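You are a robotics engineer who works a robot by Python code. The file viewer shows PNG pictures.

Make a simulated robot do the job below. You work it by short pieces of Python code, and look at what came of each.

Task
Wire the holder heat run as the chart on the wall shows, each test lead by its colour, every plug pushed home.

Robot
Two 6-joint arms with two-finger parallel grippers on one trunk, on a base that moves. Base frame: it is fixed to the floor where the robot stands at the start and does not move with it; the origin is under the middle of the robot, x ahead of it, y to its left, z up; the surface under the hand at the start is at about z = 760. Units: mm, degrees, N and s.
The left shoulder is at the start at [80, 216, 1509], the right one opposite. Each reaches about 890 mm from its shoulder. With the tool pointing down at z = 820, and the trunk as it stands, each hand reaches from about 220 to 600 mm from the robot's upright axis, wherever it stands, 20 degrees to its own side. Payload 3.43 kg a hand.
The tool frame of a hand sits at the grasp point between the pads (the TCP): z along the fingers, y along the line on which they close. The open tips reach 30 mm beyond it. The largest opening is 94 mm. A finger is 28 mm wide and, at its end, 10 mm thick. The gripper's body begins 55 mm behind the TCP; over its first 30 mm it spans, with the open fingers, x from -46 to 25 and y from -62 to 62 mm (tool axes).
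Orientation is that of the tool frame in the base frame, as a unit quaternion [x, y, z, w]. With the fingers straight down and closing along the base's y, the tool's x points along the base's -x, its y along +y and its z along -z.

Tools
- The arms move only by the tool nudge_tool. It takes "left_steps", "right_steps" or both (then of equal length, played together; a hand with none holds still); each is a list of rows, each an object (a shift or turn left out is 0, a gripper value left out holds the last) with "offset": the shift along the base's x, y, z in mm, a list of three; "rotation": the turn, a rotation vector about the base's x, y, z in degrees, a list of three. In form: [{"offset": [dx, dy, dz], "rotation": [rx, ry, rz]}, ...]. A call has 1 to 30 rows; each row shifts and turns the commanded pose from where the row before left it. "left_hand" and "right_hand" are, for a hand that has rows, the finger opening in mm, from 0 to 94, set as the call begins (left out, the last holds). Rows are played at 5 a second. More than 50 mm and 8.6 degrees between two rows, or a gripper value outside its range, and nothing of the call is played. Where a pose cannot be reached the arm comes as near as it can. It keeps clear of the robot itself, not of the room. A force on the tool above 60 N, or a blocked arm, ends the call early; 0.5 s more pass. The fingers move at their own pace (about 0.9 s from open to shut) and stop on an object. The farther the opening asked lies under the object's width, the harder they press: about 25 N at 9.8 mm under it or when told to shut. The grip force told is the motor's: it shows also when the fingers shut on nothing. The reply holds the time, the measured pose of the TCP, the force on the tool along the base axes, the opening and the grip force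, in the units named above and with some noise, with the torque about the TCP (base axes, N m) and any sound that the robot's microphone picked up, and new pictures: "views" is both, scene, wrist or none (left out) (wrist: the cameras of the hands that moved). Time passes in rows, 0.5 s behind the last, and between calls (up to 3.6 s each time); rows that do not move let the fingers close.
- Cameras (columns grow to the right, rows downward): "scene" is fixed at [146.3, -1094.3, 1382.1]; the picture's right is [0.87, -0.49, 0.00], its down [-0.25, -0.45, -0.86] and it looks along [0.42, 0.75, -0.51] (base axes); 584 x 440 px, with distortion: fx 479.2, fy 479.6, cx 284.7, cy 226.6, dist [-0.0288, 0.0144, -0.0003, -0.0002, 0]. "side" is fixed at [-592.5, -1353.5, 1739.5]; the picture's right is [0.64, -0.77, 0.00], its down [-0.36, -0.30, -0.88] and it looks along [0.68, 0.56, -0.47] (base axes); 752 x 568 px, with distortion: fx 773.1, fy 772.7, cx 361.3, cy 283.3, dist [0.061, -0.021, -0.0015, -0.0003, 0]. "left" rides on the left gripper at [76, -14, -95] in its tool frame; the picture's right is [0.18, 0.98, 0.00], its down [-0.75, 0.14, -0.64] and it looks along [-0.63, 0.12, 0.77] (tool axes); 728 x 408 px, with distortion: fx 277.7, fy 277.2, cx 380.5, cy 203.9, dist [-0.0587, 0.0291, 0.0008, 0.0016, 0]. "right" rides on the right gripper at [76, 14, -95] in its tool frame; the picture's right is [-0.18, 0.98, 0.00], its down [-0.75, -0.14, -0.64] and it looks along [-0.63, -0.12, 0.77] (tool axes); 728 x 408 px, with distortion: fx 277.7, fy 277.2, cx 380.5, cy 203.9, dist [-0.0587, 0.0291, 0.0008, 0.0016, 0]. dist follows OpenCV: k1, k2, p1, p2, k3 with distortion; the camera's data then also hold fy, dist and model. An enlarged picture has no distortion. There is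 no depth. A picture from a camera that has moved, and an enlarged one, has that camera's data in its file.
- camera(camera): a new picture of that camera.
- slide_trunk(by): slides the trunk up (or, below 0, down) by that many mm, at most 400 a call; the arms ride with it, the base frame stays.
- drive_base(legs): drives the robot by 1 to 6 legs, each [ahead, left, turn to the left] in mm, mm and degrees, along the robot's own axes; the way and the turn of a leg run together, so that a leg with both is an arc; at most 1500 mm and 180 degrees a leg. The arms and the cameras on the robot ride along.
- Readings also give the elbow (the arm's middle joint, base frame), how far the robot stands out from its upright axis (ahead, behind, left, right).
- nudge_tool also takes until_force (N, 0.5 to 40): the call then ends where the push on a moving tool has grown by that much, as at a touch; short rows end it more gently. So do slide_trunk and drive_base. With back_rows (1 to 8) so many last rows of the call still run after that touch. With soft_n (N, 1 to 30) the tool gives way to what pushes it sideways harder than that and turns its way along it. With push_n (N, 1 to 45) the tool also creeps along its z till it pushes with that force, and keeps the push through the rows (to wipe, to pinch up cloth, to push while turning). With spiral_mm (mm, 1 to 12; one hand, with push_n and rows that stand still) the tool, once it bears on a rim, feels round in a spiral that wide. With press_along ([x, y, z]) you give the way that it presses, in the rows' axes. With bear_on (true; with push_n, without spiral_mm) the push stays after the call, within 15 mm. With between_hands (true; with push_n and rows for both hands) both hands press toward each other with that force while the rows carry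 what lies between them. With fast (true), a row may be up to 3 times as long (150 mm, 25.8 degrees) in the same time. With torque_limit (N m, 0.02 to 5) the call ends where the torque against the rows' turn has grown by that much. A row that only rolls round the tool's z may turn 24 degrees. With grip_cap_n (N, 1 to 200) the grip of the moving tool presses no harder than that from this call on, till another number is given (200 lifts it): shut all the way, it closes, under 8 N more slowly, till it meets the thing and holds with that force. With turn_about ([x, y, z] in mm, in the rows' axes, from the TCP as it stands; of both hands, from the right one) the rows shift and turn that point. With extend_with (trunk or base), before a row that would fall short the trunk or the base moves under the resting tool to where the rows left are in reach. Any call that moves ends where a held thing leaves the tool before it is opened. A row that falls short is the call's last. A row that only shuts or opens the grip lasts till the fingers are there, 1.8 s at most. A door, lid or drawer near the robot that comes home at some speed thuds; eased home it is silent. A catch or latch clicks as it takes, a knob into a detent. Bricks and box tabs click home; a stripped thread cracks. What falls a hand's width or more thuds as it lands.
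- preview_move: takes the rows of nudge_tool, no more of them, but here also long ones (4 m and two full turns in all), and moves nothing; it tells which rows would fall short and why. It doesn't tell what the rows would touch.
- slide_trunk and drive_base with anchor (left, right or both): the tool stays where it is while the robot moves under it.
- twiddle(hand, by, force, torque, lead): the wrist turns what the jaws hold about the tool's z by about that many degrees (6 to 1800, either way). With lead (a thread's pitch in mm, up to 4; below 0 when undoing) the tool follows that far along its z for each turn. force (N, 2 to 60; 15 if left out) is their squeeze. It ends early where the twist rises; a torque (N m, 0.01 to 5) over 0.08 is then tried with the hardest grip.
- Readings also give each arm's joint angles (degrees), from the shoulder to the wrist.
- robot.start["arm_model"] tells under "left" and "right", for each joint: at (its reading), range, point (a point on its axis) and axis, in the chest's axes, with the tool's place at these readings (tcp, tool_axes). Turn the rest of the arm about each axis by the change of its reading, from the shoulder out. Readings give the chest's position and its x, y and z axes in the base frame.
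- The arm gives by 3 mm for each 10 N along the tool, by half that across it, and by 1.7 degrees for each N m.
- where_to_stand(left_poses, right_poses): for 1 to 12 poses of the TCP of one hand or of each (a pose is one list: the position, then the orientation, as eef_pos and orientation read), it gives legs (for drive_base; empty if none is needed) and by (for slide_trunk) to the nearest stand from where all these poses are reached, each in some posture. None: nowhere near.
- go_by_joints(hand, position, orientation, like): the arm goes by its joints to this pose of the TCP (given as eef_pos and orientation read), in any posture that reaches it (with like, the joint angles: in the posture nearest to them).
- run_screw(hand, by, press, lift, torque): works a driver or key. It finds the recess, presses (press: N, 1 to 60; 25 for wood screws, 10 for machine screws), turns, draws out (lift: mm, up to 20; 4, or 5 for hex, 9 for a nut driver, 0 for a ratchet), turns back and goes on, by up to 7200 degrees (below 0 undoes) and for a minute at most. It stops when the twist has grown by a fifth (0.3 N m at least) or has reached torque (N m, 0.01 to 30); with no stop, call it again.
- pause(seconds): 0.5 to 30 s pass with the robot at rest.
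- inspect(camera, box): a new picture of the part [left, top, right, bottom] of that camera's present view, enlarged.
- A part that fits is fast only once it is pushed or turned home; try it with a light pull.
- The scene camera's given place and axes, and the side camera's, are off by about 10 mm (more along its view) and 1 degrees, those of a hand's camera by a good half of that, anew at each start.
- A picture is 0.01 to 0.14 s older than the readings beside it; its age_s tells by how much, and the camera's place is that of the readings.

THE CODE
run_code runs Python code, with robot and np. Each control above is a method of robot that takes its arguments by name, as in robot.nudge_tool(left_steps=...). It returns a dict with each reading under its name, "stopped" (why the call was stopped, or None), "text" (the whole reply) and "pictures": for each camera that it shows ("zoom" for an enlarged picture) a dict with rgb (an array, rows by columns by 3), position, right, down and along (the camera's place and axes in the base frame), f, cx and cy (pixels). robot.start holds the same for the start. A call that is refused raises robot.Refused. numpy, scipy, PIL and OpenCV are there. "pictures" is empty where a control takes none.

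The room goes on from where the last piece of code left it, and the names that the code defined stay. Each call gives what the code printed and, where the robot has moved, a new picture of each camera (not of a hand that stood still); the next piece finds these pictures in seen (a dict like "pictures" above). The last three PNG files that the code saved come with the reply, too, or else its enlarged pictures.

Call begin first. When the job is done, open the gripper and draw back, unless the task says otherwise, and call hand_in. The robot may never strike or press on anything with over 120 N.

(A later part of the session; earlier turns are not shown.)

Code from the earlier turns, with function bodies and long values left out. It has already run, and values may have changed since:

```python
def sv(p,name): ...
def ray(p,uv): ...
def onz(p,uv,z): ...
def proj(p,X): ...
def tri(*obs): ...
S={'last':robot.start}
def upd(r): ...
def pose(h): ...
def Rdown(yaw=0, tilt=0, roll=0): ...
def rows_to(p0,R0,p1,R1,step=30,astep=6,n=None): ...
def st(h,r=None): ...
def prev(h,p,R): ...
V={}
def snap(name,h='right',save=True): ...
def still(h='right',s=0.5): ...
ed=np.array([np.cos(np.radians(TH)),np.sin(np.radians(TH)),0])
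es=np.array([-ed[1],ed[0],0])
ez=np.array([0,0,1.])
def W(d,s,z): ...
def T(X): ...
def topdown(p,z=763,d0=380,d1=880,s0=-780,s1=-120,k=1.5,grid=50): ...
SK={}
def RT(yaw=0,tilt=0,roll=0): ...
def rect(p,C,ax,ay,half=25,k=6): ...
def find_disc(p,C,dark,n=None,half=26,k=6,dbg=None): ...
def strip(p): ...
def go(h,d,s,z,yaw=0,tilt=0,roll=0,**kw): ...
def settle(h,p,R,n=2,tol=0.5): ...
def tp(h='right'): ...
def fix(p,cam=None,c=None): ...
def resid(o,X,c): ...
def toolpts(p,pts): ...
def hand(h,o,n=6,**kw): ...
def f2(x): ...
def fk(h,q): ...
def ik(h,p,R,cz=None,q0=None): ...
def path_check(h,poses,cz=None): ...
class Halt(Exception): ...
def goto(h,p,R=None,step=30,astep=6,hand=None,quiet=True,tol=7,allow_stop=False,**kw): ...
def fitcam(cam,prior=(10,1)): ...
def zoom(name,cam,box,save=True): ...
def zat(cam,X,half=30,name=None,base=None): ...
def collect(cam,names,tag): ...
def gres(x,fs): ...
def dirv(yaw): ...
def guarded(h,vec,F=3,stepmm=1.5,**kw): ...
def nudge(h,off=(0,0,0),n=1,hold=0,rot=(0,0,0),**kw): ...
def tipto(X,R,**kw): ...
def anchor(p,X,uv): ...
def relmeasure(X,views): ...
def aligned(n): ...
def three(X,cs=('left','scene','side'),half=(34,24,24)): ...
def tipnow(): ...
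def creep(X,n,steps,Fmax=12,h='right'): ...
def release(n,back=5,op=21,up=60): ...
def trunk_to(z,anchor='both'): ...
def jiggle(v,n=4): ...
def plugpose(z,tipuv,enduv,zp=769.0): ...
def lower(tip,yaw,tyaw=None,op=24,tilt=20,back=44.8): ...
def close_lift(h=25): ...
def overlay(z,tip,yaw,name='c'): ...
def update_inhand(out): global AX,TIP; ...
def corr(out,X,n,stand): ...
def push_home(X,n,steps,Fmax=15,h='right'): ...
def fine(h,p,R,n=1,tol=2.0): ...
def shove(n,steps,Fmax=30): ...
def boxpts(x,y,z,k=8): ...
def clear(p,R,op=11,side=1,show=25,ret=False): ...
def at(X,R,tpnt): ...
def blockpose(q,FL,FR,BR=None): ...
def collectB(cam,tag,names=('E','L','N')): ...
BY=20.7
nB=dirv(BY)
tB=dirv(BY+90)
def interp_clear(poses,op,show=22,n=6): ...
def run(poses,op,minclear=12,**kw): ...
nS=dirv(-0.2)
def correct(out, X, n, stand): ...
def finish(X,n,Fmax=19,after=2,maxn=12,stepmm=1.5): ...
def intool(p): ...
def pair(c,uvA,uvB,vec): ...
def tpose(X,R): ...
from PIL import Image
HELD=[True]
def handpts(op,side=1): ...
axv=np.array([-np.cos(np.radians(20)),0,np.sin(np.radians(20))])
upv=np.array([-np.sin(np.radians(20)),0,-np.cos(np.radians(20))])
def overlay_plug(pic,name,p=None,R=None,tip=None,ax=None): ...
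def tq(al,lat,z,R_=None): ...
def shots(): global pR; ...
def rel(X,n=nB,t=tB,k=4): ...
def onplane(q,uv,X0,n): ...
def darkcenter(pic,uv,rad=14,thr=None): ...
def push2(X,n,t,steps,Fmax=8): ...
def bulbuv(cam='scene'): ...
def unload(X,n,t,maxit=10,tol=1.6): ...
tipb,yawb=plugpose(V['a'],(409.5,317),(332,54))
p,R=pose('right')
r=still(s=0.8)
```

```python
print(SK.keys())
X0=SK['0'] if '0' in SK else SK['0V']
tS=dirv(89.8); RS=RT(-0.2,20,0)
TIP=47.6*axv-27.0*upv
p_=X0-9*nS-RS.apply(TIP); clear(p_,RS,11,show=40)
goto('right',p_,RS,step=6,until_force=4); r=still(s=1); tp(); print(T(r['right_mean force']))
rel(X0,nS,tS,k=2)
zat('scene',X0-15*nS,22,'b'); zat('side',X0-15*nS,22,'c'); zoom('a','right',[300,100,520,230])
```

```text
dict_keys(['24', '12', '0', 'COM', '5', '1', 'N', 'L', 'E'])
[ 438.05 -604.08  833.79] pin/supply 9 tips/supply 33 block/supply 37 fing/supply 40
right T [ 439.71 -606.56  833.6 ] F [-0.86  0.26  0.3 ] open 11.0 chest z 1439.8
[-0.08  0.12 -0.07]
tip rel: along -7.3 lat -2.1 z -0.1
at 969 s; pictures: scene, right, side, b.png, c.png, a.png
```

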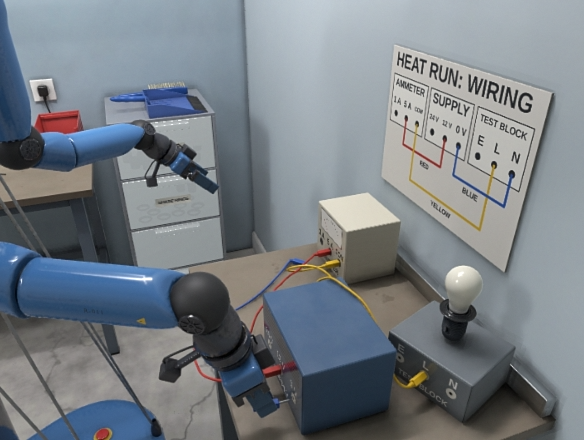

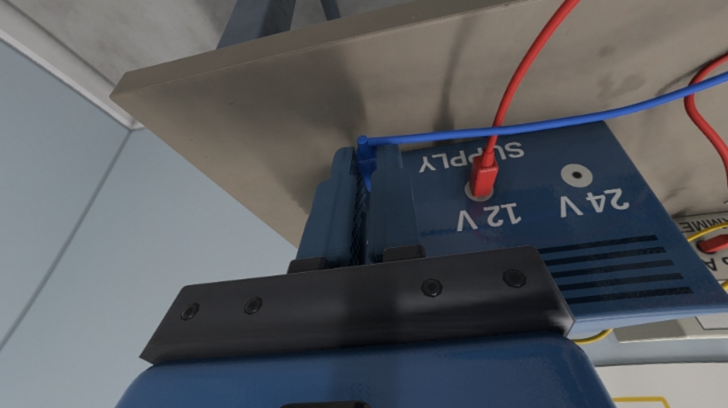

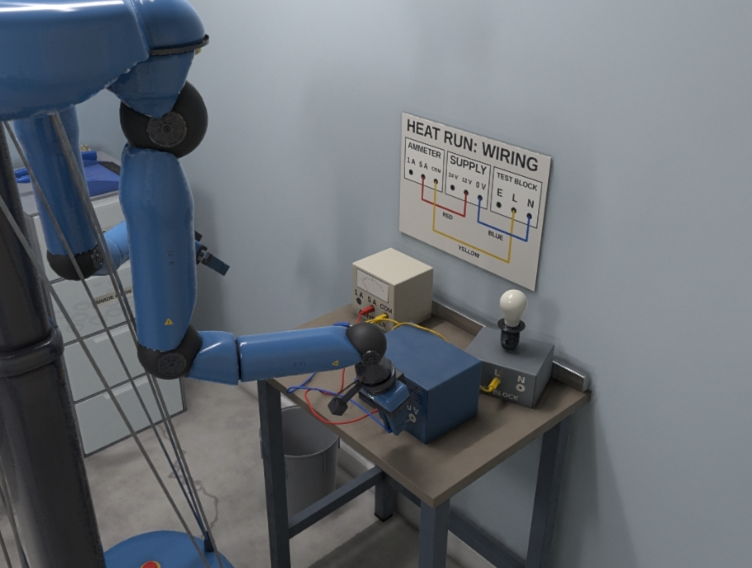

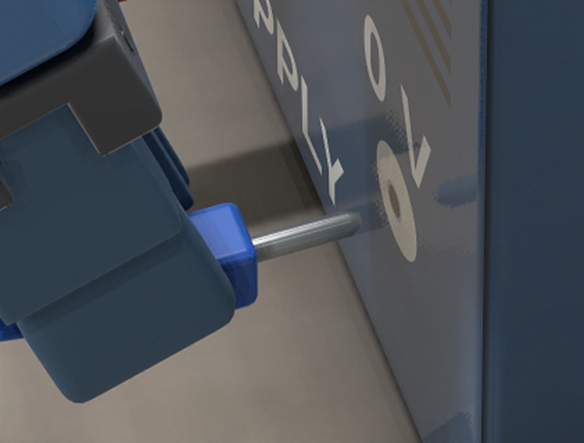

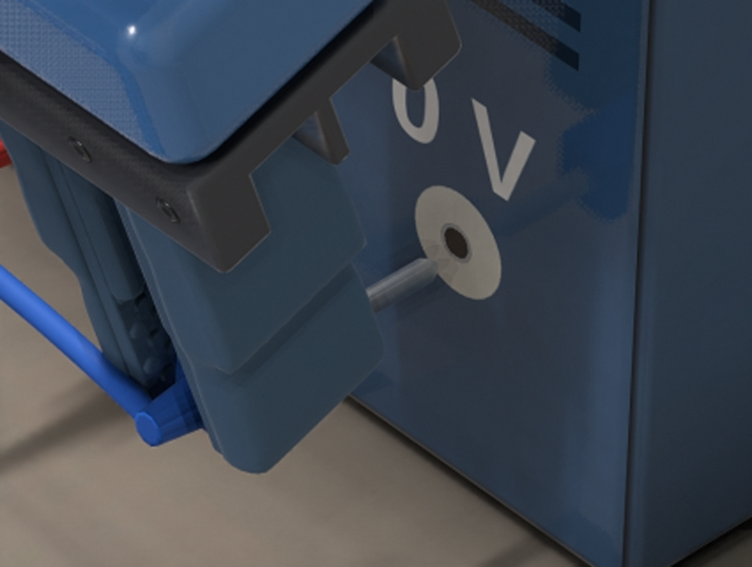

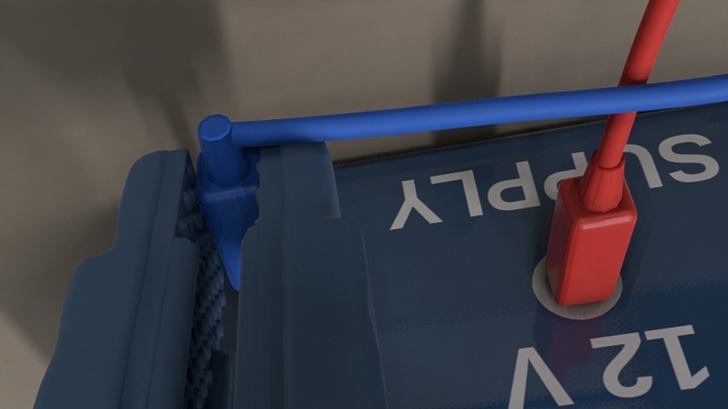

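```python
out=relmeasure(X0,[(V['b'],[(396,201),(358,221)]),(V['c'],[(457,242),(440,263)])])
p,R=pose('right')
overlay_plug(V['b'],'ob',p,R); overlay_plug(V['c'],'oc',p,R)
zoom('tmp','right',[540,140,620,210],save=True)
q=fix(V['tmp']); uv,n_=darkcenter(q,proj(q,SK['24'])[0],rad=45); print(uv,n_)
c_=intool(V['tmp']); 
Y=onplane(q,uv,X0,nS); print('24 seen - model',T(Y-SK['24']),' => 0V - tip',T(Y-SK['24']+X0-tipnow()))
```

```text
pt 1 rel [-7.45 -3.77  2.41] [0.18 0.18]
[344.74 205.69] 1404
24 seen - model [ 0.03 -0.26 -0.52]  => 0V - tip [ 7.35  1.79 -0.4 ]
at 969 s; pictures: ob.png, oc.png, tmp.png
```

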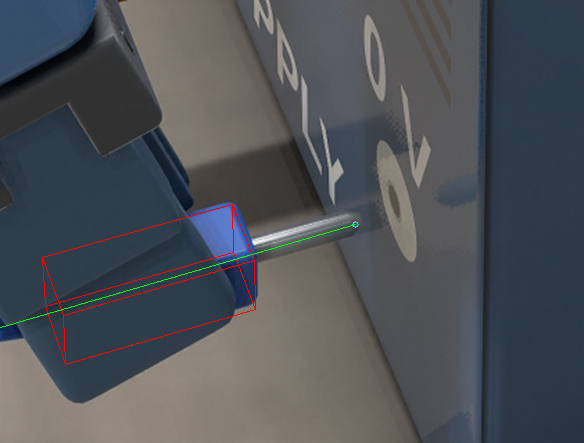

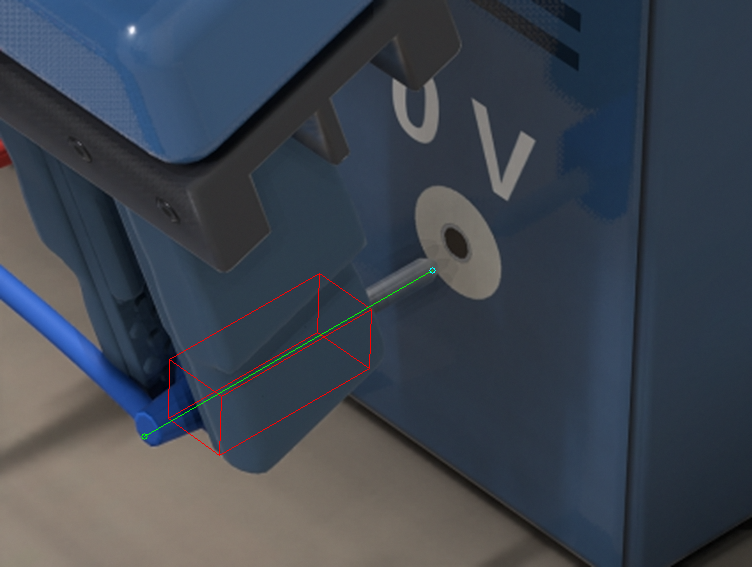

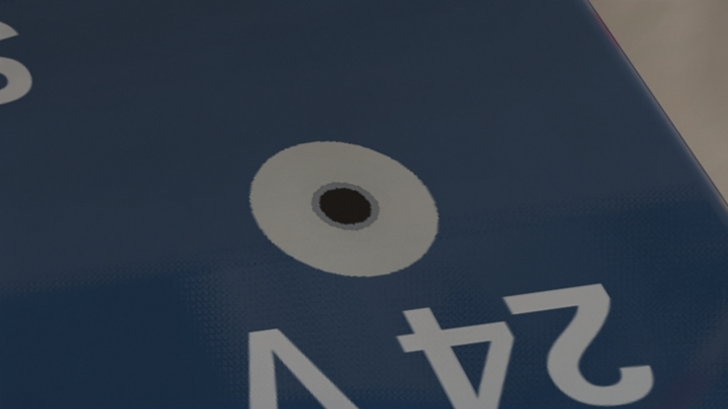

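```python
nudge('right',2.0*tS-0.7*ez+3.5*nS,n=4,hold=3); rel(X0,nS,tS,k=2)
zat('scene',X0-8*nS,16,'b'); zat('side',X0-8*nS,16,'c')
push2(X0,nS,tS,[2,1.5,1.5,1.5,1.5],Fmax=5)
zat('side',X0-8*nS,16,'a')
```

```text
tip rel: along -3.9 lat 1.0 z -0.3
tip -2.7 1.5 0.8 F 0.3 -0.1 0.2 [] 
tip -1.2 0.5 -0.7 F 0.1 0.0 -0.5 [] 
tip -1.0 0.7 0.3 F 0.3 0.2 -0.3 [] 
tip 1.7 -1.3 -0.2 F -0.5 0.9 -0.4 [] 
tip 3.4 0.5 0.3 F -1.4 -2.5 0.7 []
at 979 s; pictures: scene, right, side, b.png, c.png, a.png
```

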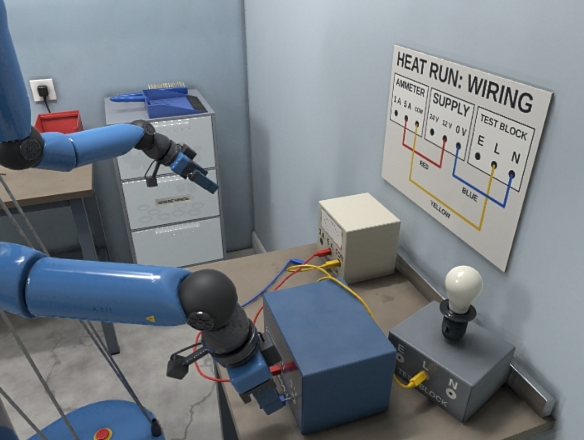

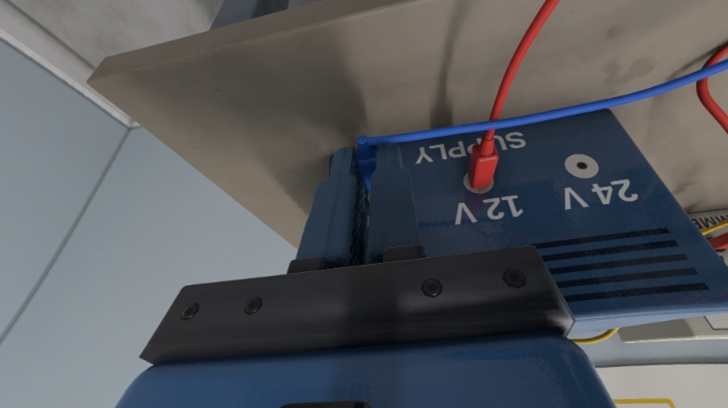

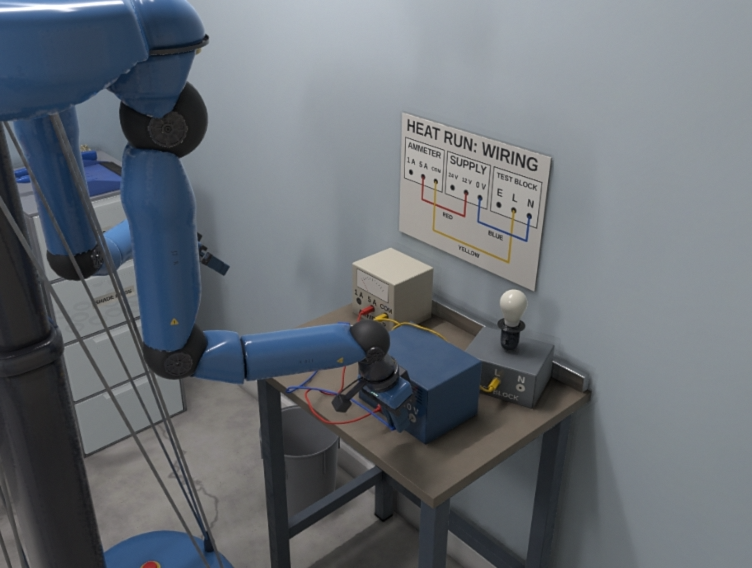

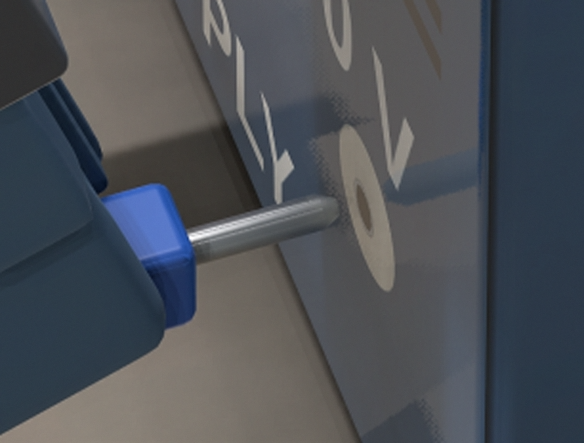

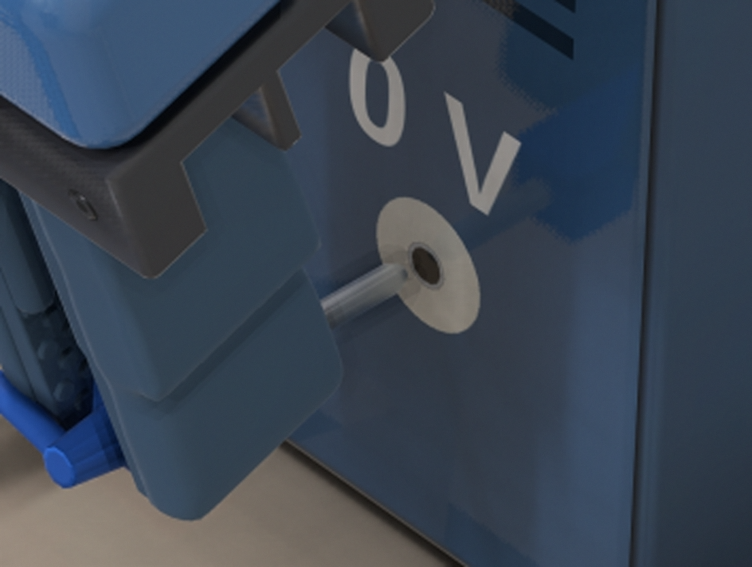

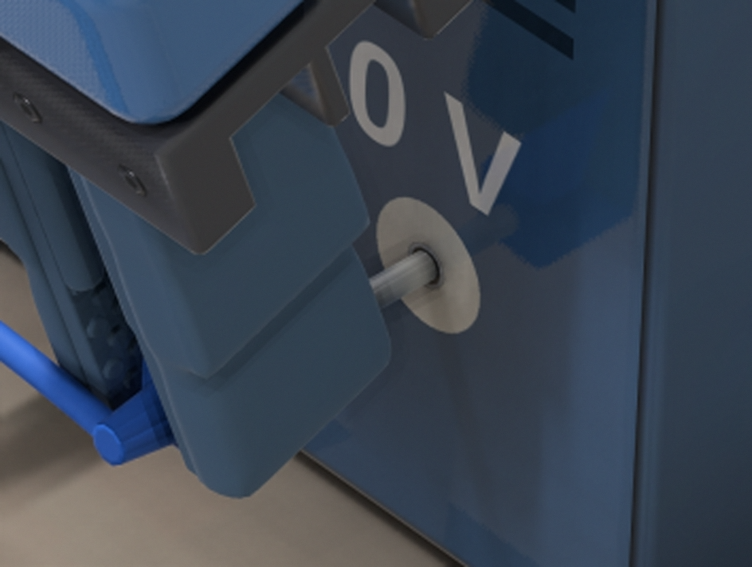

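```python
nudge('right',-0.5*tS,n=1,hold=1)
push2(X0,nS,tS,[2,2,2,2],Fmax=9)
snapped=False;k=0
for i in range(14):
    sn=push2(X0,nS,tS,[1.5],Fmax=21); F=np.array(S['last'].get('right_mean force',S['last']['right_force']))
    if snapped: k+=1
    snapped=snapped or bool(sn)
    if k>=4 or -F@nS>16.5: break
print('snapped',snapped)
zat('scene',X0-15*nS,20,'b'); zat('side',X0-15*nS,20,'c')
```

```text
tip 4.1 -0.4 0.5 F -3.4 -0.6 -1.2 [] 
tip 7.7 -1.1 0.0 F -3.1 -2.5 -0.3 [] 
tip 10.7 0.7 -0.3 F -3.4 -1.0 0.3 [] 
tip 10.2 -0.5 0.2 F -4.7 -1.1 0.2 [] 
tip 11.2 1.2 0.1 F -6.5 -1.2 1.0 [] 
tip 11.8 0.3 0.7 F -7.8 -1.7 1.3 [] 
tip 12.0 0.2 0.8 F -8.9 -1.4 1.5 [] 
tip 12.5 0.4 0.2 F -10.6 -1.5 2.0 [] 
tip 12.9 0.4 0.1 F -12.1 -2.1 2.7 [] 
tip 17.6 -0.8 0.2 F -9.3 -2.3 1.7 ['heard: snap'] 
tip 17.7 -0.8 0.2 F -11.3 -2.4 2.5 [] 
tip 17.7 -0.8 0.2 F -13.7 -1.8 2.4 [] 
tip 17.7 -0.8 0.1 F -16.3 -3.1 3.2 [] 
tip 17.6 -0.8 0.0 F -21.1 -3.7 5.4 [] 
snapped True
at 999 s; pictures: scene, right, side, b.png, c.png
```

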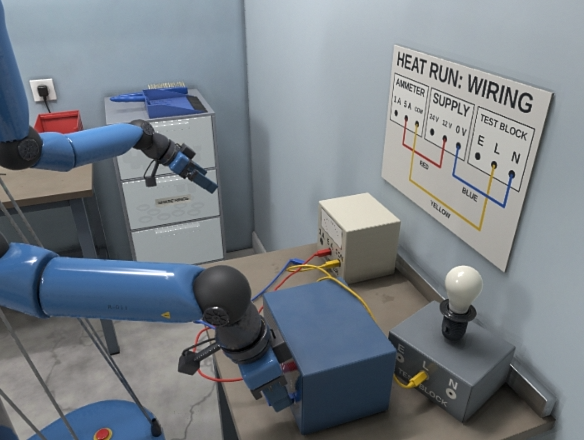

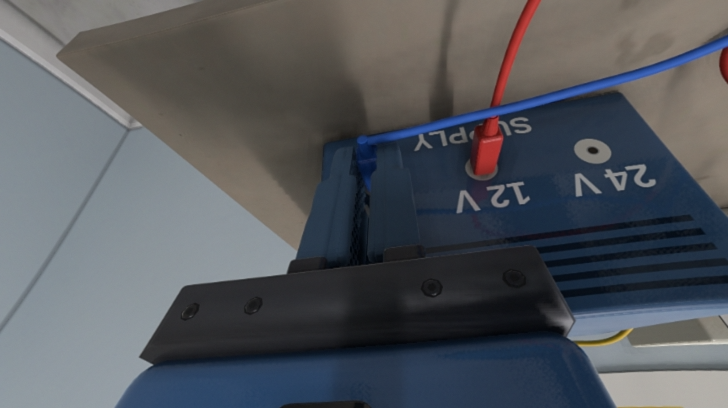

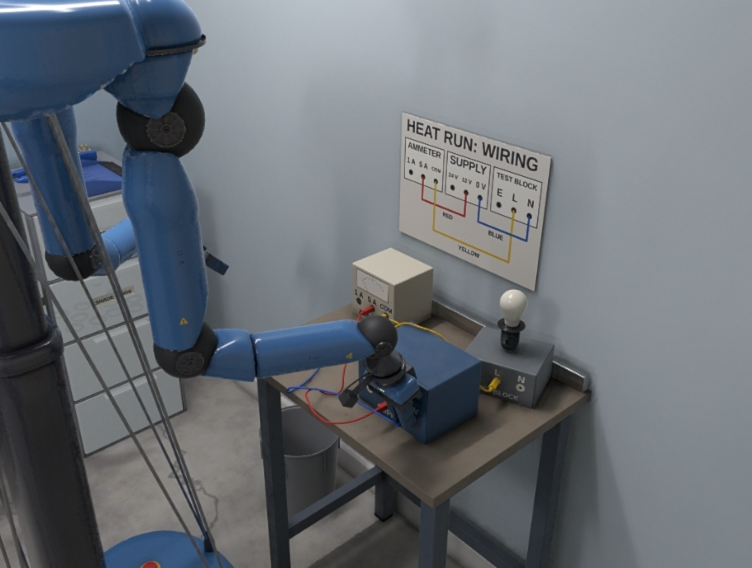

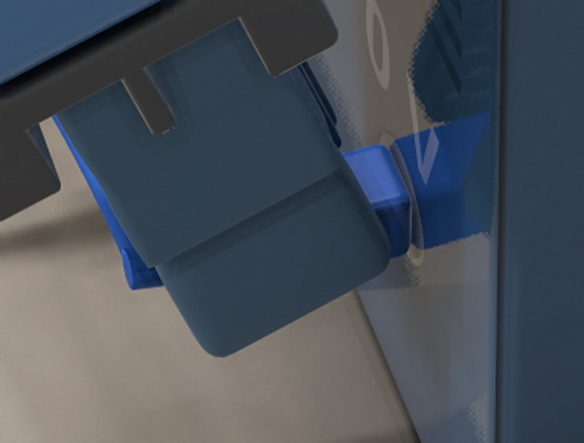

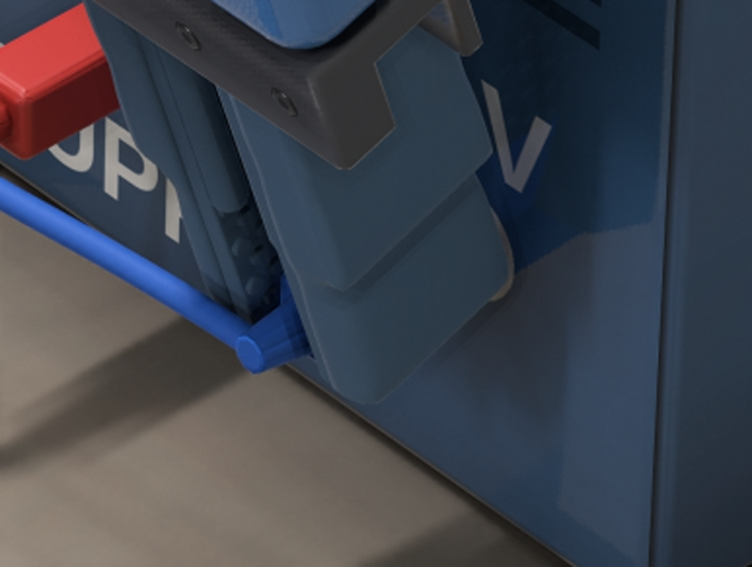

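```python
unload(X0,nS,tS,maxit=12)
hand('right',20,n=6); HELD[0]=False
p,R=pose('right'); goto('right',p+22*ez-4*nS,R,step=4,until_force=5)
p,R=pose('right'); goto('right',p+50*ez-20*nS,R,step=12,until_force=5); tp()
run([(430,-520,960,-10,20,0)],20,minclear=15,step=25)
hand('right',70,n=5)
run([(440,-330,960,-25,20,0)],70,minclear=15,step=30); still(s=0.8)
snap('v1','right'); Image.fromarray(topdown(fix(V['v1']),z=765,d0=300,d1=760,s0=-640,s1=-100,k=1.5)).save('td.png')
zat('scene',X0-15*nS,26,'b')
```

```text
tip 17.7 -0.7 0.0 F -21.0 -3.9 5.5
tip 17.6 -0.7 0.0 F -17.8 -2.7 3.0
tip 17.8 -0.8 0.2 F -14.5 0.4 0.5
tip 17.6 -0.8 0.0 F -11.1 0.0 2.2
tip 17.6 -0.8 0.0 F -8.4 -0.7 -0.2
tip 17.8 -0.8 0.4 F -2.6 -0.0 -1.6
tip 17.8 -0.8 0.2 F -1.1 -0.2 -0.1
right T [ 437.37 -604.73  907.4 ] F [ 1.05 -0.23  0.5 ] open 19.8 chest z 1438.4
(430, -520, 960, -10, 20, 0) min clear 35 tips/supply
(440, -330, 960, -25, 20, 0) min clear 54 tips/supply
at 1019 s; pictures: scene, right, side, v1.png, td.png, b.png
```

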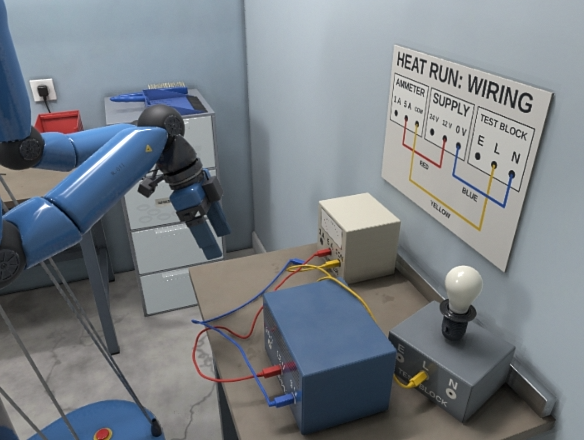

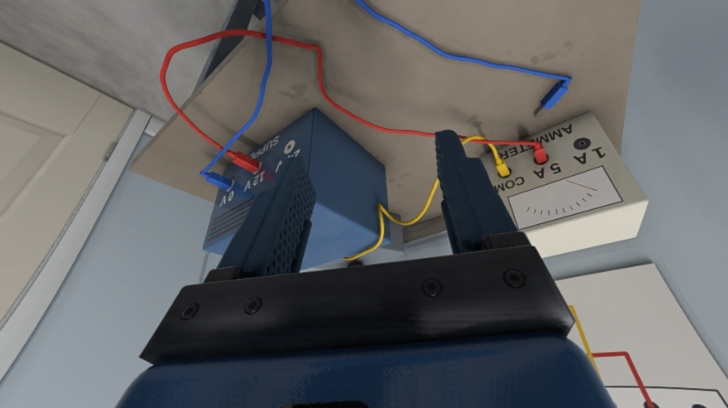

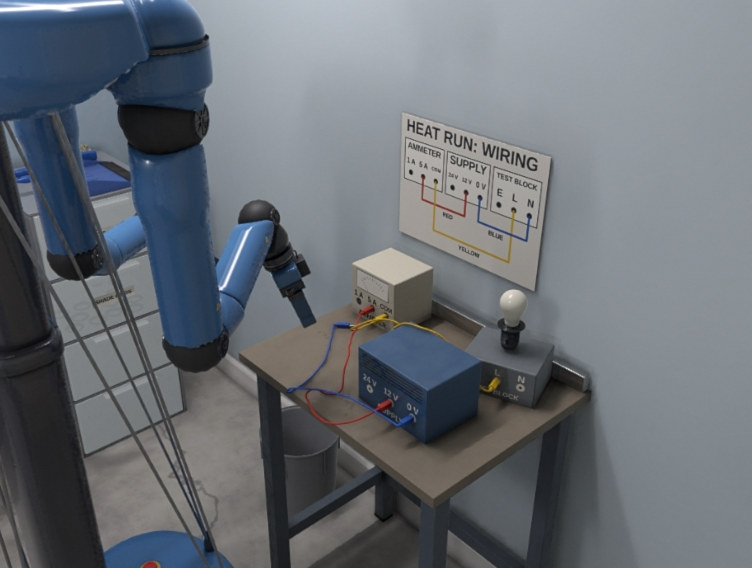

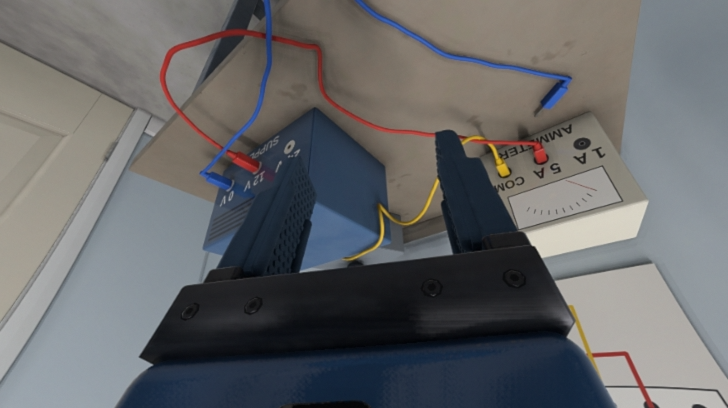

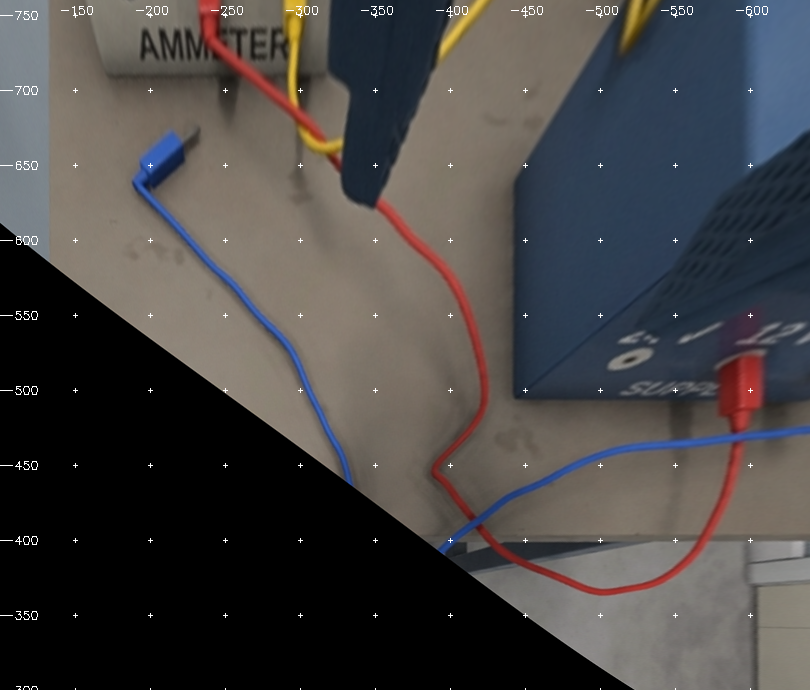

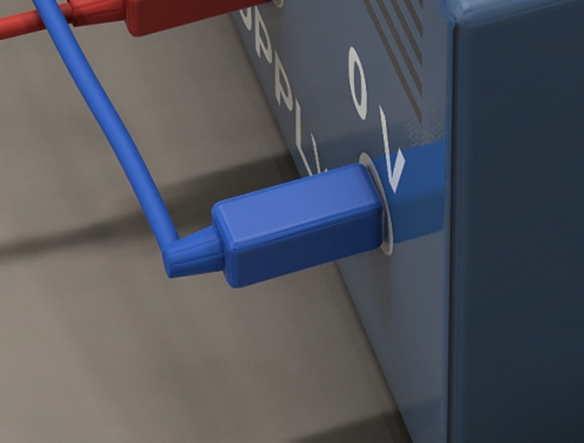

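```python
path_check('right',[(560,-230,900,-45,20,0),(632,-185,855,-49,20,0),(645,-198,793,-49,20,0)],1295)
run([(530,-250,920,-40,20,0)],70,minclear=25,step=25)
trunk_to(1350)
hand('right',50,n=3)
run([(600,-190,875,-48,20,0)],50,minclear=25,step=20)
trunk_to(1293)
run([(634,-187,850,-49,20,0)],50,minclear=18,step=12); still(s=0.8)
zat('right',W(657,-212,769),50,'a')
```

```text
(560, -230, 900, -45, 20, 0) [ -38   27    0   88  -21 -111   74] err 0.0 margin 4 elbow [ 272. -366.  989.] wrist [ 510. -180. 1093.]
(632, -185, 855, -49, 20, 0) [-37  42   0  54 -20 -94  84] err 0.0 margin 21 elbow [ 331. -325. 1051.] wrist [ 586. -132. 1048.]
(645, -198, 793, -49, 20, 0) [-35  45   0  37 -20 -81  87] err 0.0 margin 34 elbow [ 347. -324. 1066.] wrist [ 599. -145.  986.]
(530, -250, 920, -40, 20, 0) min clear 94 tips/supply
chest 1350.1
right T [ 530.66 -249.6   917.4 ] F [-0.34 -0.36  0.1 ] open 69.4 chest z 1350.1
left T [496.97 147.44 858.1 ] F [ 0.48 -0.43  0.8 ] open 94.0 chest z 1350.1
(600, -190, 875, -48, 20, 0) min clear 70 fing/amm
chest 1293.3
right T [ 601.05 -187.89  875.4 ] F [ 0.31 -0.05  0.1 ] open 49.4 chest z 1293.3
left T [497.88 146.89 859.4 ] F [0.44 0.38 0.5 ] open 94.0 chest z 1293.3
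(634, -187, 850, -49, 20, 0) min clear 35 rail/amm
at 1031 s; pictures: scene, right, side, a.png
```

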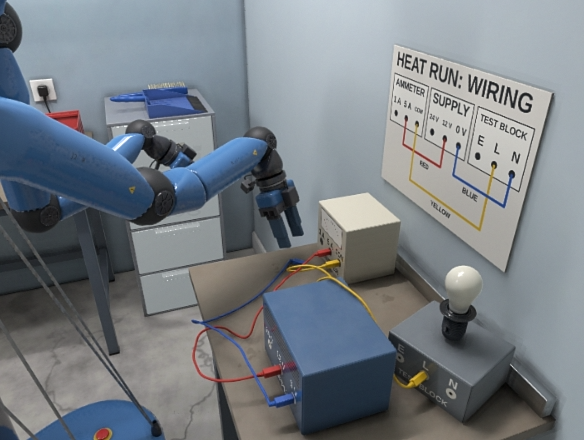

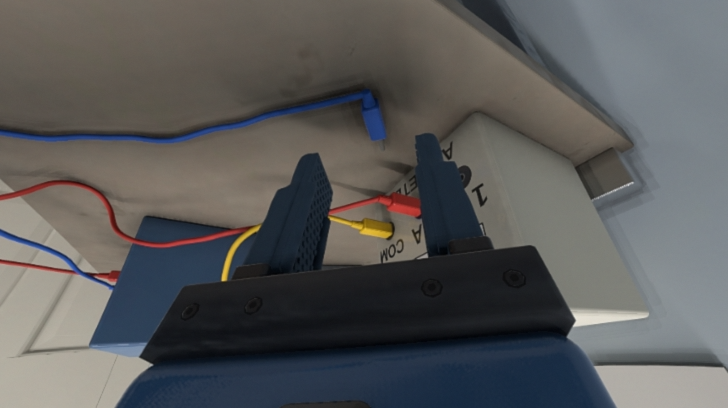

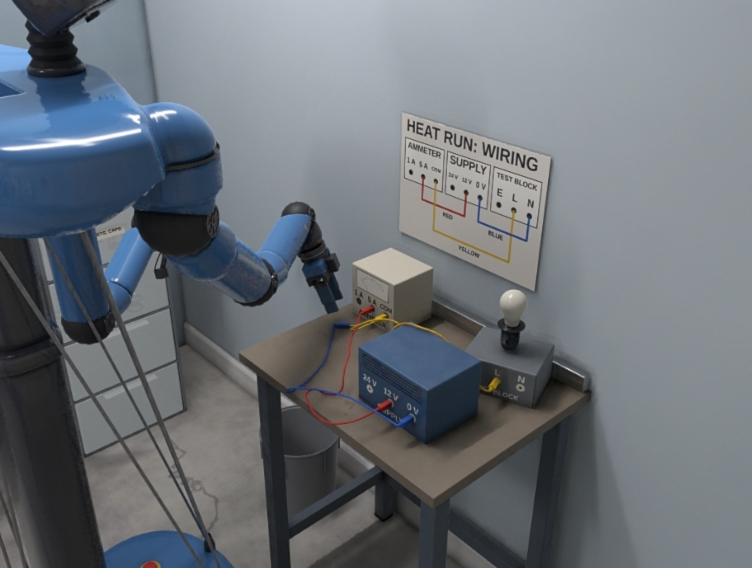

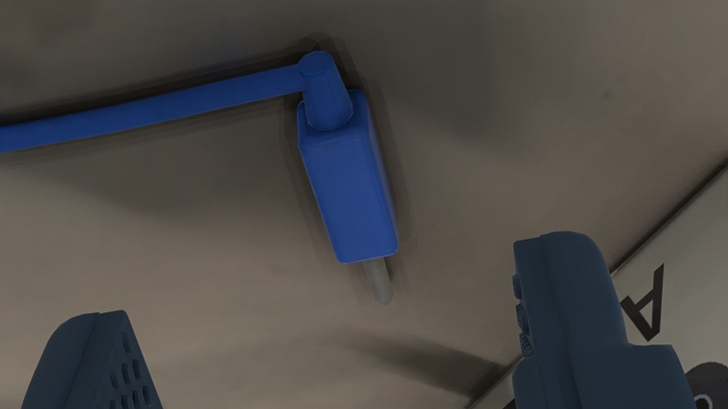

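```python
tipb,yawb=plugpose(V['a'],(385.5,304),(315,63))
G=tipb-46*dirv(yawb); G[2]=793; clear(G,RT(yawb,20),24,show=40)
r=lower(tipb,yawb,back=46); tp(); print(r['stopped'])
TIP=47.8*axv-26.0*upv
p,R=pose('right'); overlay_plug(V['a'],'oa',p,R)
```

```text
tip [ 673.35 -232.53  769.  ] yaw -47.9 len 57.8
[ 642.49 -198.42  793.  ] tips/table 0 fing/table 19 rail/amm 27 fing/amm 37 tips/amm 38
guarded: stopped in row 23 (right hand): the force on the tool changed by as much as was asked; the commanded pose now lies on the row's line, as far along as the tool got
right T [ 644.45 -198.61  793.1 ] F [0.3  0.05 0.8 ] open 23.7 chest z 1293.3
right T [ 644.45 -198.61  793.1 ] F [0.3  0.05 0.8 ] open 23.7 chest z 1293.3
stopped in row 23 (right hand): the force on the tool changed by as much as was asked; the commanded pose now lies on the row's line, as far along as the tool got
at 1039 s; pictures: scene, right, side, a.png, oa.png
```

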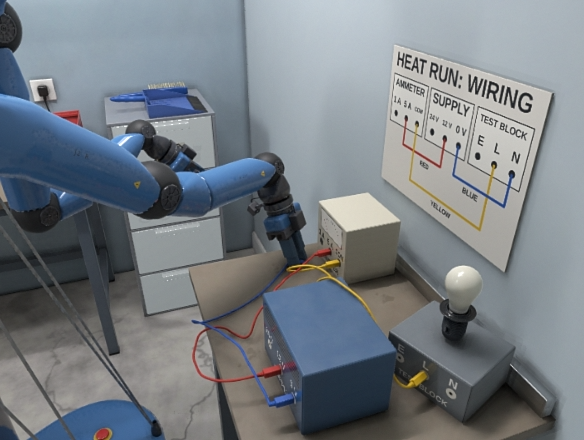

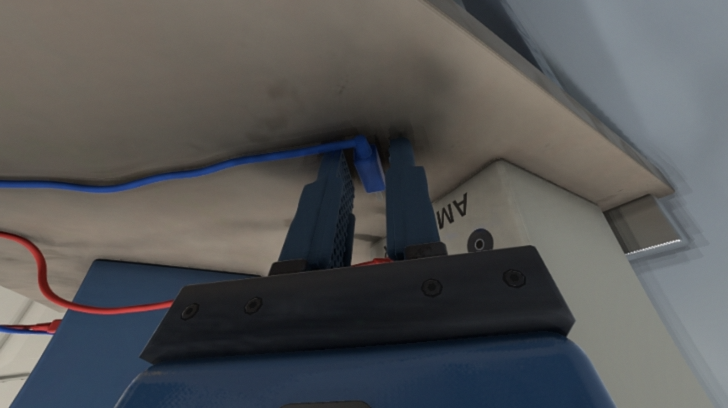

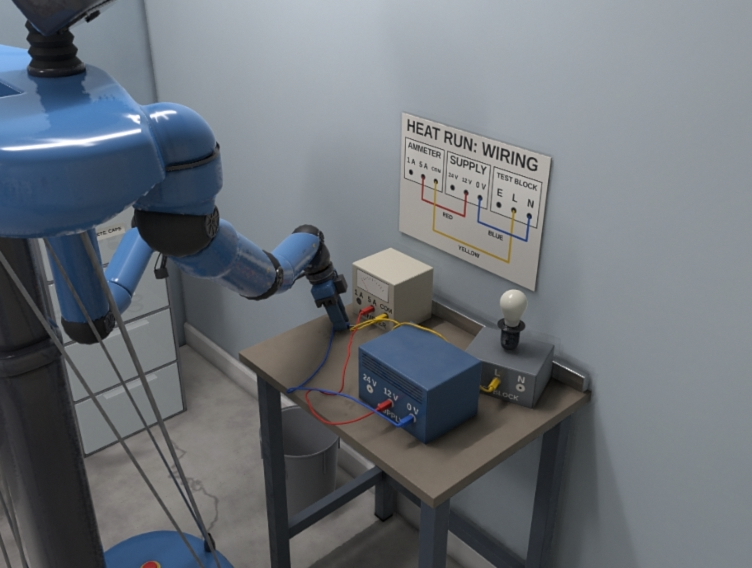

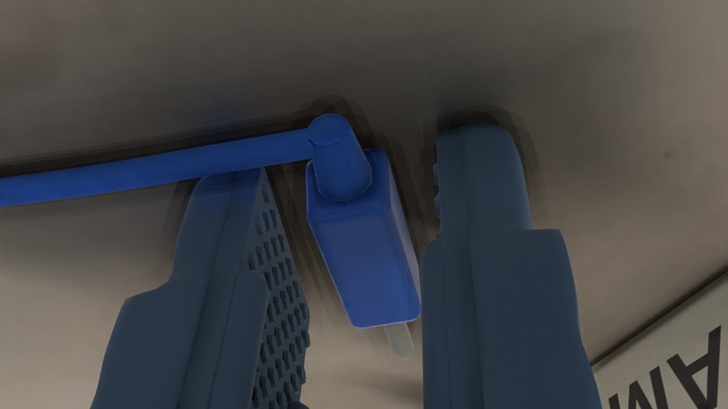

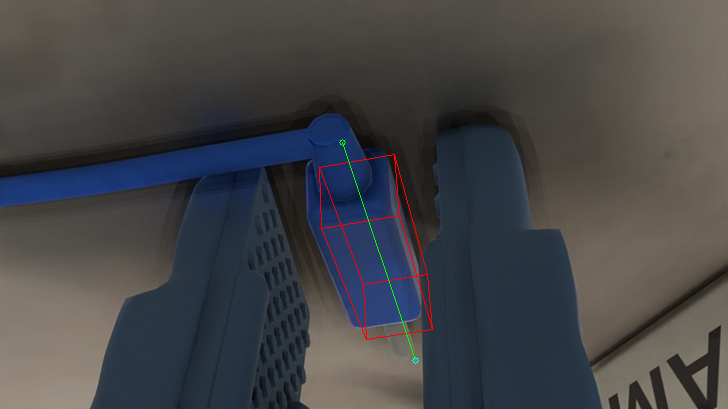

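```python
nudge('right',0.6*ez-2.0*dirv(yawb),n=3,hold=3); tp()
hand('right',0,n=7); st('right'); HELD[0]=True
nudge('right',(0,0,8),n=3,hold=1,until_force=5)
nudge('right',-35*ed+8*es+6*ez,n=8,hold=1,until_force=5)
nudge('right',-15*ed+50*ez,n=8,hold=3,until_force=5); tp()
zoom('b','right',[275,105,465,215]); p,R=pose('right'); overlay_plug(V['b'],'ob',p,R)
```

```text
right T [ 642.91 -196.13  794.6 ] F [ 0.28 -0.46  0.1 ] open 23.7 chest z 1293.3
right pos [600.1, -301.7, 795.1] F [0.3, 1.0, 0.2] open 10.9 g 25.2 J [-35.5, 43.5, 0.0, 40.9, -20.2, -82.1, 85.7] stop None
right T [ 593.13 -189.03  857.5 ] F [-0.34 -0.97 -0.8 ] open 10.8 chest z 1293.3
at 1048 s; pictures: scene, right, side, b.png, ob.png
```

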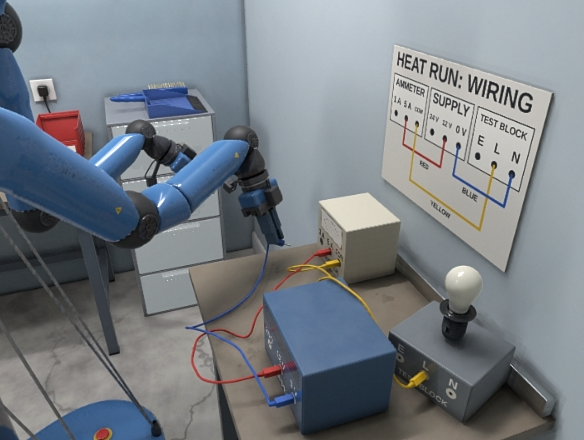

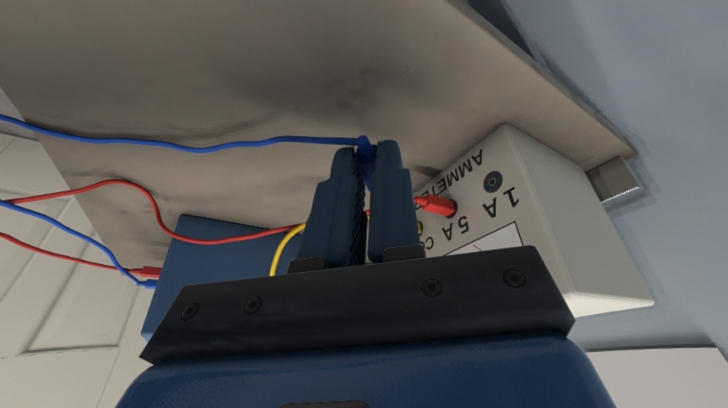

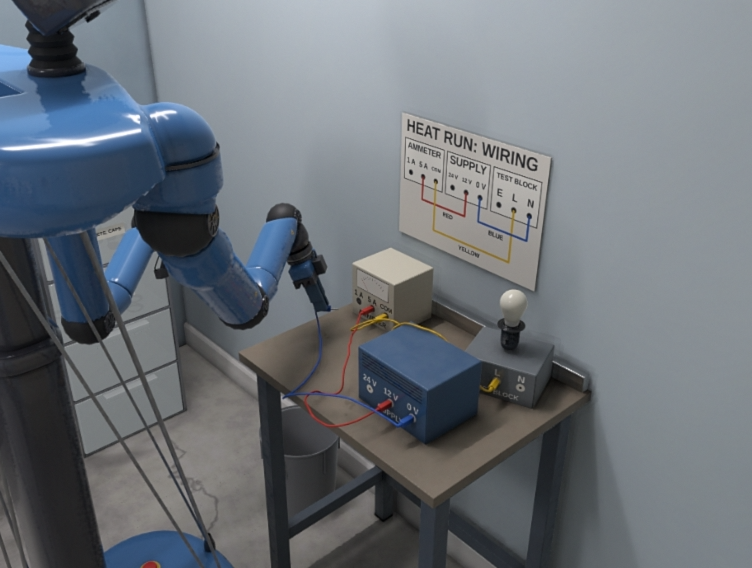

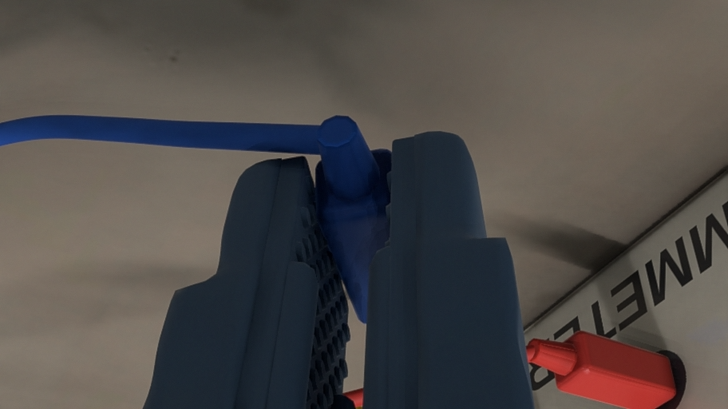

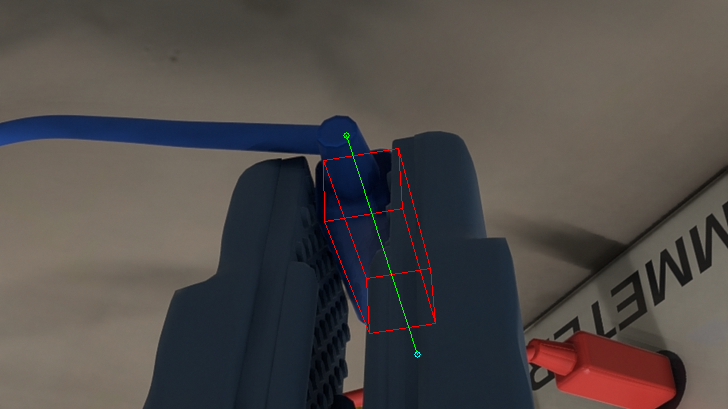

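```python
TIP=47.6*axv-27.0*upv
XN=SK['N']+0.7*nB+1.2*tB+np.array([0,0,0.0]); print(T(XN))
for roll in (0,5,10,15):
    R_=RT(BY,20,roll)
    for so,op in ((10,11),(-18,20)):
        q=tpose(XN-so*nB,R_); print(roll,so,end=' '); clear(W(*q),R_,op,show=40)
path_check('right',[(560,-200,900,-45,20,0)],1293)
path_check('right',[(560,-200,900,-45,20,0),(480,-260,1000,-35,20,0)],1420)
path_check('right',[(480,-260,1000,-35,20,0),(430,-430,1080,-20,20,0),(420,-640,1090,-20,20,0),(470,-800,1020,-20,20,0),(560,-800,950,0,20,0)],1540)
for cz in (1420,1380,1340,1310,1290):
    print(cz); path_check('right',[(560,-800,950,0,20,0),(640,-740,880,BY,20,5),(*np.round(tpose(XN-10*nB,RT(BY,20,5))),BY,20,5),(*np.round(tpose(XN+25*nB,RT(BY,20,5))),BY,20,5)],cz)
```

```text
[ 727.44 -679.27  806.42]
0 10 [ 673.56 -699.63  833.42] pin/block 12 rail/supply 12 tips/block 36
0 -18 [ 699.75 -689.73  833.42] pin/block -16 tips/block 8 rail/supply 12 fing/block 15 fing/supply 37
5 10 [ 674.39 -701.83  833.32] pin/block 12 rail/supply 20 tips/block 36 tips/table 39
5 -18 [ 700.58 -691.93  833.32] pin/block -16 tips/block 8 fing/block 15 rail/supply 19 tips/table 39
10 10 [ 675.21 -704.01  833.01] pin/block 12 rail/supply 28 tips/block 36 tips/table 38
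10 -18 [ 701.41 -694.11  833.01] pin/block -16 tips/block 8 fing/block 15 rail/supply 25 tips/table 37
15 10 [ 676.03 -706.16  832.5 ] pin/block 12 tips/block 36 rail/supply 36 tips/table 37
15 -18 [ 702.22 -696.27  832.5 ] pin/block -16 tips/block 8 fing/block 15 rail/supply 33 tips/table 35
(560, -200, 900, -45, 20, 0) [ -40   30    0   84  -21 -111   77] err 0.0 margin 4 elbow [ 278. -348.  998.] wrist [ 510. -150. 1093.]
(560, -200, 900, -45, 20, 0) [-40  28   0  65 -20 -91  85] err 0.0 margin 24 elbow [ 267. -357. 1116.] wrist [ 510. -150. 1093.]
(480, -260, 1000, -35, 20, 0) [ -41   12    0  107  -21 -112   67] err 0.0 margin 3 elbow [ 199. -414. 1073.] wrist [ 423. -220. 1193.]
(480, -260, 1000, -35, 20, 0) [-41   8   0  90 -19 -93  74] err 0.0 margin 22 elbow [ 181. -429. 1187.] wrist [ 423. -220. 1193.]
(430, -430, 1080, -20, 20, 0) [-18 -13   0 126 -12 -98  35] err 0.0 margin 17 elbow [  73. -500. 1179.] wrist [ 364. -406. 1273.]
(420, -640, 1090, -20, 20, 0) [ 29 -11   0 126   3 -96  -8] err 0.0 margin 19 elbow [  89. -472. 1177.] wrist [ 354. -616. 1283.]
(470, -800, 1020, -20, 20, 0) [ 45   9   0  93   8 -83 -25] err 0.0 margin 32 elbow [ 179. -551. 1187.] wrist [ 404. -776. 1213.]
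(560, -800, 950, 0, 20, 0) [ 40  24   0  58  14 -67 -44] err 0.0 margin 48 elbow [ 253. -602. 1223.] wrist [ 490. -800. 1143.]
1420
(560, -800, 950, 0, 20, 0) [ 40  22   0  82  13 -89 -38] err 0.0 margin 26 elbow [ 247. -597. 1099.] wrist [ 490. -800. 1143.]
(640, -740, 880, 20.7, 20, 5) [ 32  35   0  48  19 -76 -56] err 0.0 margin 39 elbow [ 317. -614. 1146.] wrist [ 580. -781. 1072.]
(np.float64(674.0), np.float64(-702.0), np.float64(833.0), 20.7, 20, 5) [ 27  49   0  12  23 -53 -59] err 2.0 margin 10 elbow [ 380. -622. 1210.] wrist [ 612. -741. 1026.]
(np.float64(707.0), np.float64(-689.0), np.float64(833.0), 20.7, 20, 5) [ 24  50   0  12  22 -50 -56] err 18.0 margin 10 elbow [ 388. -610. 1213.] wrist [ 628. -718. 1032.]
1380
(560, -800, 950, 0, 20, 0) [ 40  24   0  87  13 -95 -37] err 0.0 margin 20 elbow [ 252. -601. 1063.] wrist [ 490. -800. 1143.]
(640, -740, 880, 20.7, 20, 5) [ 32  34   0  58  19 -84 -53] err 0.0 margin 31 elbow [ 311. -610. 1099.] wrist [ 580. -781. 1072.]
(np.float64(674.0), np.float64(-702.0), np.float64(833.0), 20.7, 20, 5) [ 27  39   0  40  19 -70 -52] err 0.0 margin 38 elbow [ 343. -603. 1122.] wrist [ 614. -743. 1025.]
(np.float64(707.0), np.float64(-689.0), np.float64(833.0), 20.7, 20, 5) [ 25  53   0  12  21 -56 -55] err 0.5 margin 10 elbow [ 398. -616. 1191.] wrist [ 647. -729. 1025.]
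1340
(560, -800, 950, 0, 20, 0) [  40   26    0   92   13 -102  -36] err 0.0 margin 13 elbow [ 261. -608. 1029.] wrist [ 490. -800. 1143.]
(640, -740, 880, 20.7, 20, 5) [ 32  34   0  65  19 -90 -51] err 0.0 margin 25 elbow [ 310. -610. 1059.] wrist [ 580. -781. 1072.]
(np.float64(674.0), np.float64(-702.0), np.float64(833.0), 20.7, 20, 5) [ 27  36   0  52  18 -79 -49] err 0.0 margin 36 elbow [ 333. -598. 1070.] wrist [ 614. -743. 1025.]
(np.float64(707.0), np.float64(-689.0), np.float64(833.0), 20.7, 20, 5) [ 25  43   0  40  18 -73 -48] err 0.0 margin 38 elbow [ 365. -601. 1101.] wrist [ 647. -730. 1025.]
1310
(560, -800, 950, 0, 20, 0) [  40   27    0   95   13 -106  -34] err 0.0 margin 9 elbow [ 268. -615. 1006.] wrist [ 490. -800. 1143.]
(640, -740, 880, 20.7, 20, 5) [ 32  34   0  70  19 -95 -49] err 0.0 margin 20 elbow [ 312. -611. 1031.] wrist [ 580. -781. 1072.]
(np.float64(674.0), np.float64(-702.0), np.float64(833.0), 20.7, 20, 5) [ 27  36   0  59  18 -84 -47] err 0.0 margin 31 elbow [ 330. -597. 1038.] wrist [ 614. -743. 1025.]
(np.float64(707.0), np.float64(-689.0), np.float64(833.0), 20.7, 20, 5) [ 25  42   0  48  18 -79 -46] err 0.0 margin 36 elbow [ 359. -598. 1063.] wrist [ 647. -730. 1025.]
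1290
(560, -800, 950, 0, 20, 0) [  40   29    0   96   13 -109  -34] err 0.0 margin 6 elbow [ 274. -620.  991.] wrist [ 490. -800. 1143.]
(640, -740, 880, 20.7, 20, 5) [ 32  35   0  73  19 -98 -48] err 0.0 margin 17 elbow [ 315. -613. 1013.] wrist [ 580. -781. 1072.]
(np.float64(674.0), np.float64(-702.0), np.float64(833.0), 20.7, 20, 5) [ 27  36   0  62  18 -88 -46] err 0.0 margin 27 elbow [ 330. -597. 1018.] wrist [ 614. -743. 1025.]
(np.float64(707.0), np.float64(-689.0), np.float64(833.0), 20.7, 20, 5) [ 25  41   0  53  18 -83 -45] err 0.0 margin 32 elbow [ 357. -597. 1041.] wrist [ 647. -730. 1025.]
at 1048 s; pictures: none, as the robot has not moved
```

```python
run([(560,-200,895,-45,20,0)],11,minclear=25,step=15,until_force=4)
trunk_to(1425)
run([(490,-255,990,-35,20,0)],11,minclear=25,step=15,until_force=4)
trunk_to(1540)
run([(440,-400,1090,-20,20,0)],11,minclear=25,step=15,until_force=4); r=still(s=0.8); print(T(r['right_mean force']))
```

```text
(560, -200, 895, -45, 20, 0) min clear 78 pin/table
chest 1425.4
right T [ 560.77 -201.6   894.2 ] F [-0.92  0.05 -0.8 ] open 10.8 chest z 1425.4
left T [498.91 148.58 858.9 ] F [0.05 0.31 0.  ] open 94.0 chest z 1425.4
(490, -255, 990, -35, 20, 0) min clear 126 pin/table
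chest 1506.1
right T [ 490.29 -255.01  990.2 ] F [ 0.31 -0.66  0.  ] open 10.8 chest z 1506.1
left T [499.14 149.03 858.9 ] F [-0.25 -0.35 -0.7 ] open 94.0 chest z 1506.1
(440, -400, 1090, -20, 20, 0) min clear 155 pin/supply
[ 0.   -0.12 -0.14]
at 1071 s; pictures: scene, right, side
```

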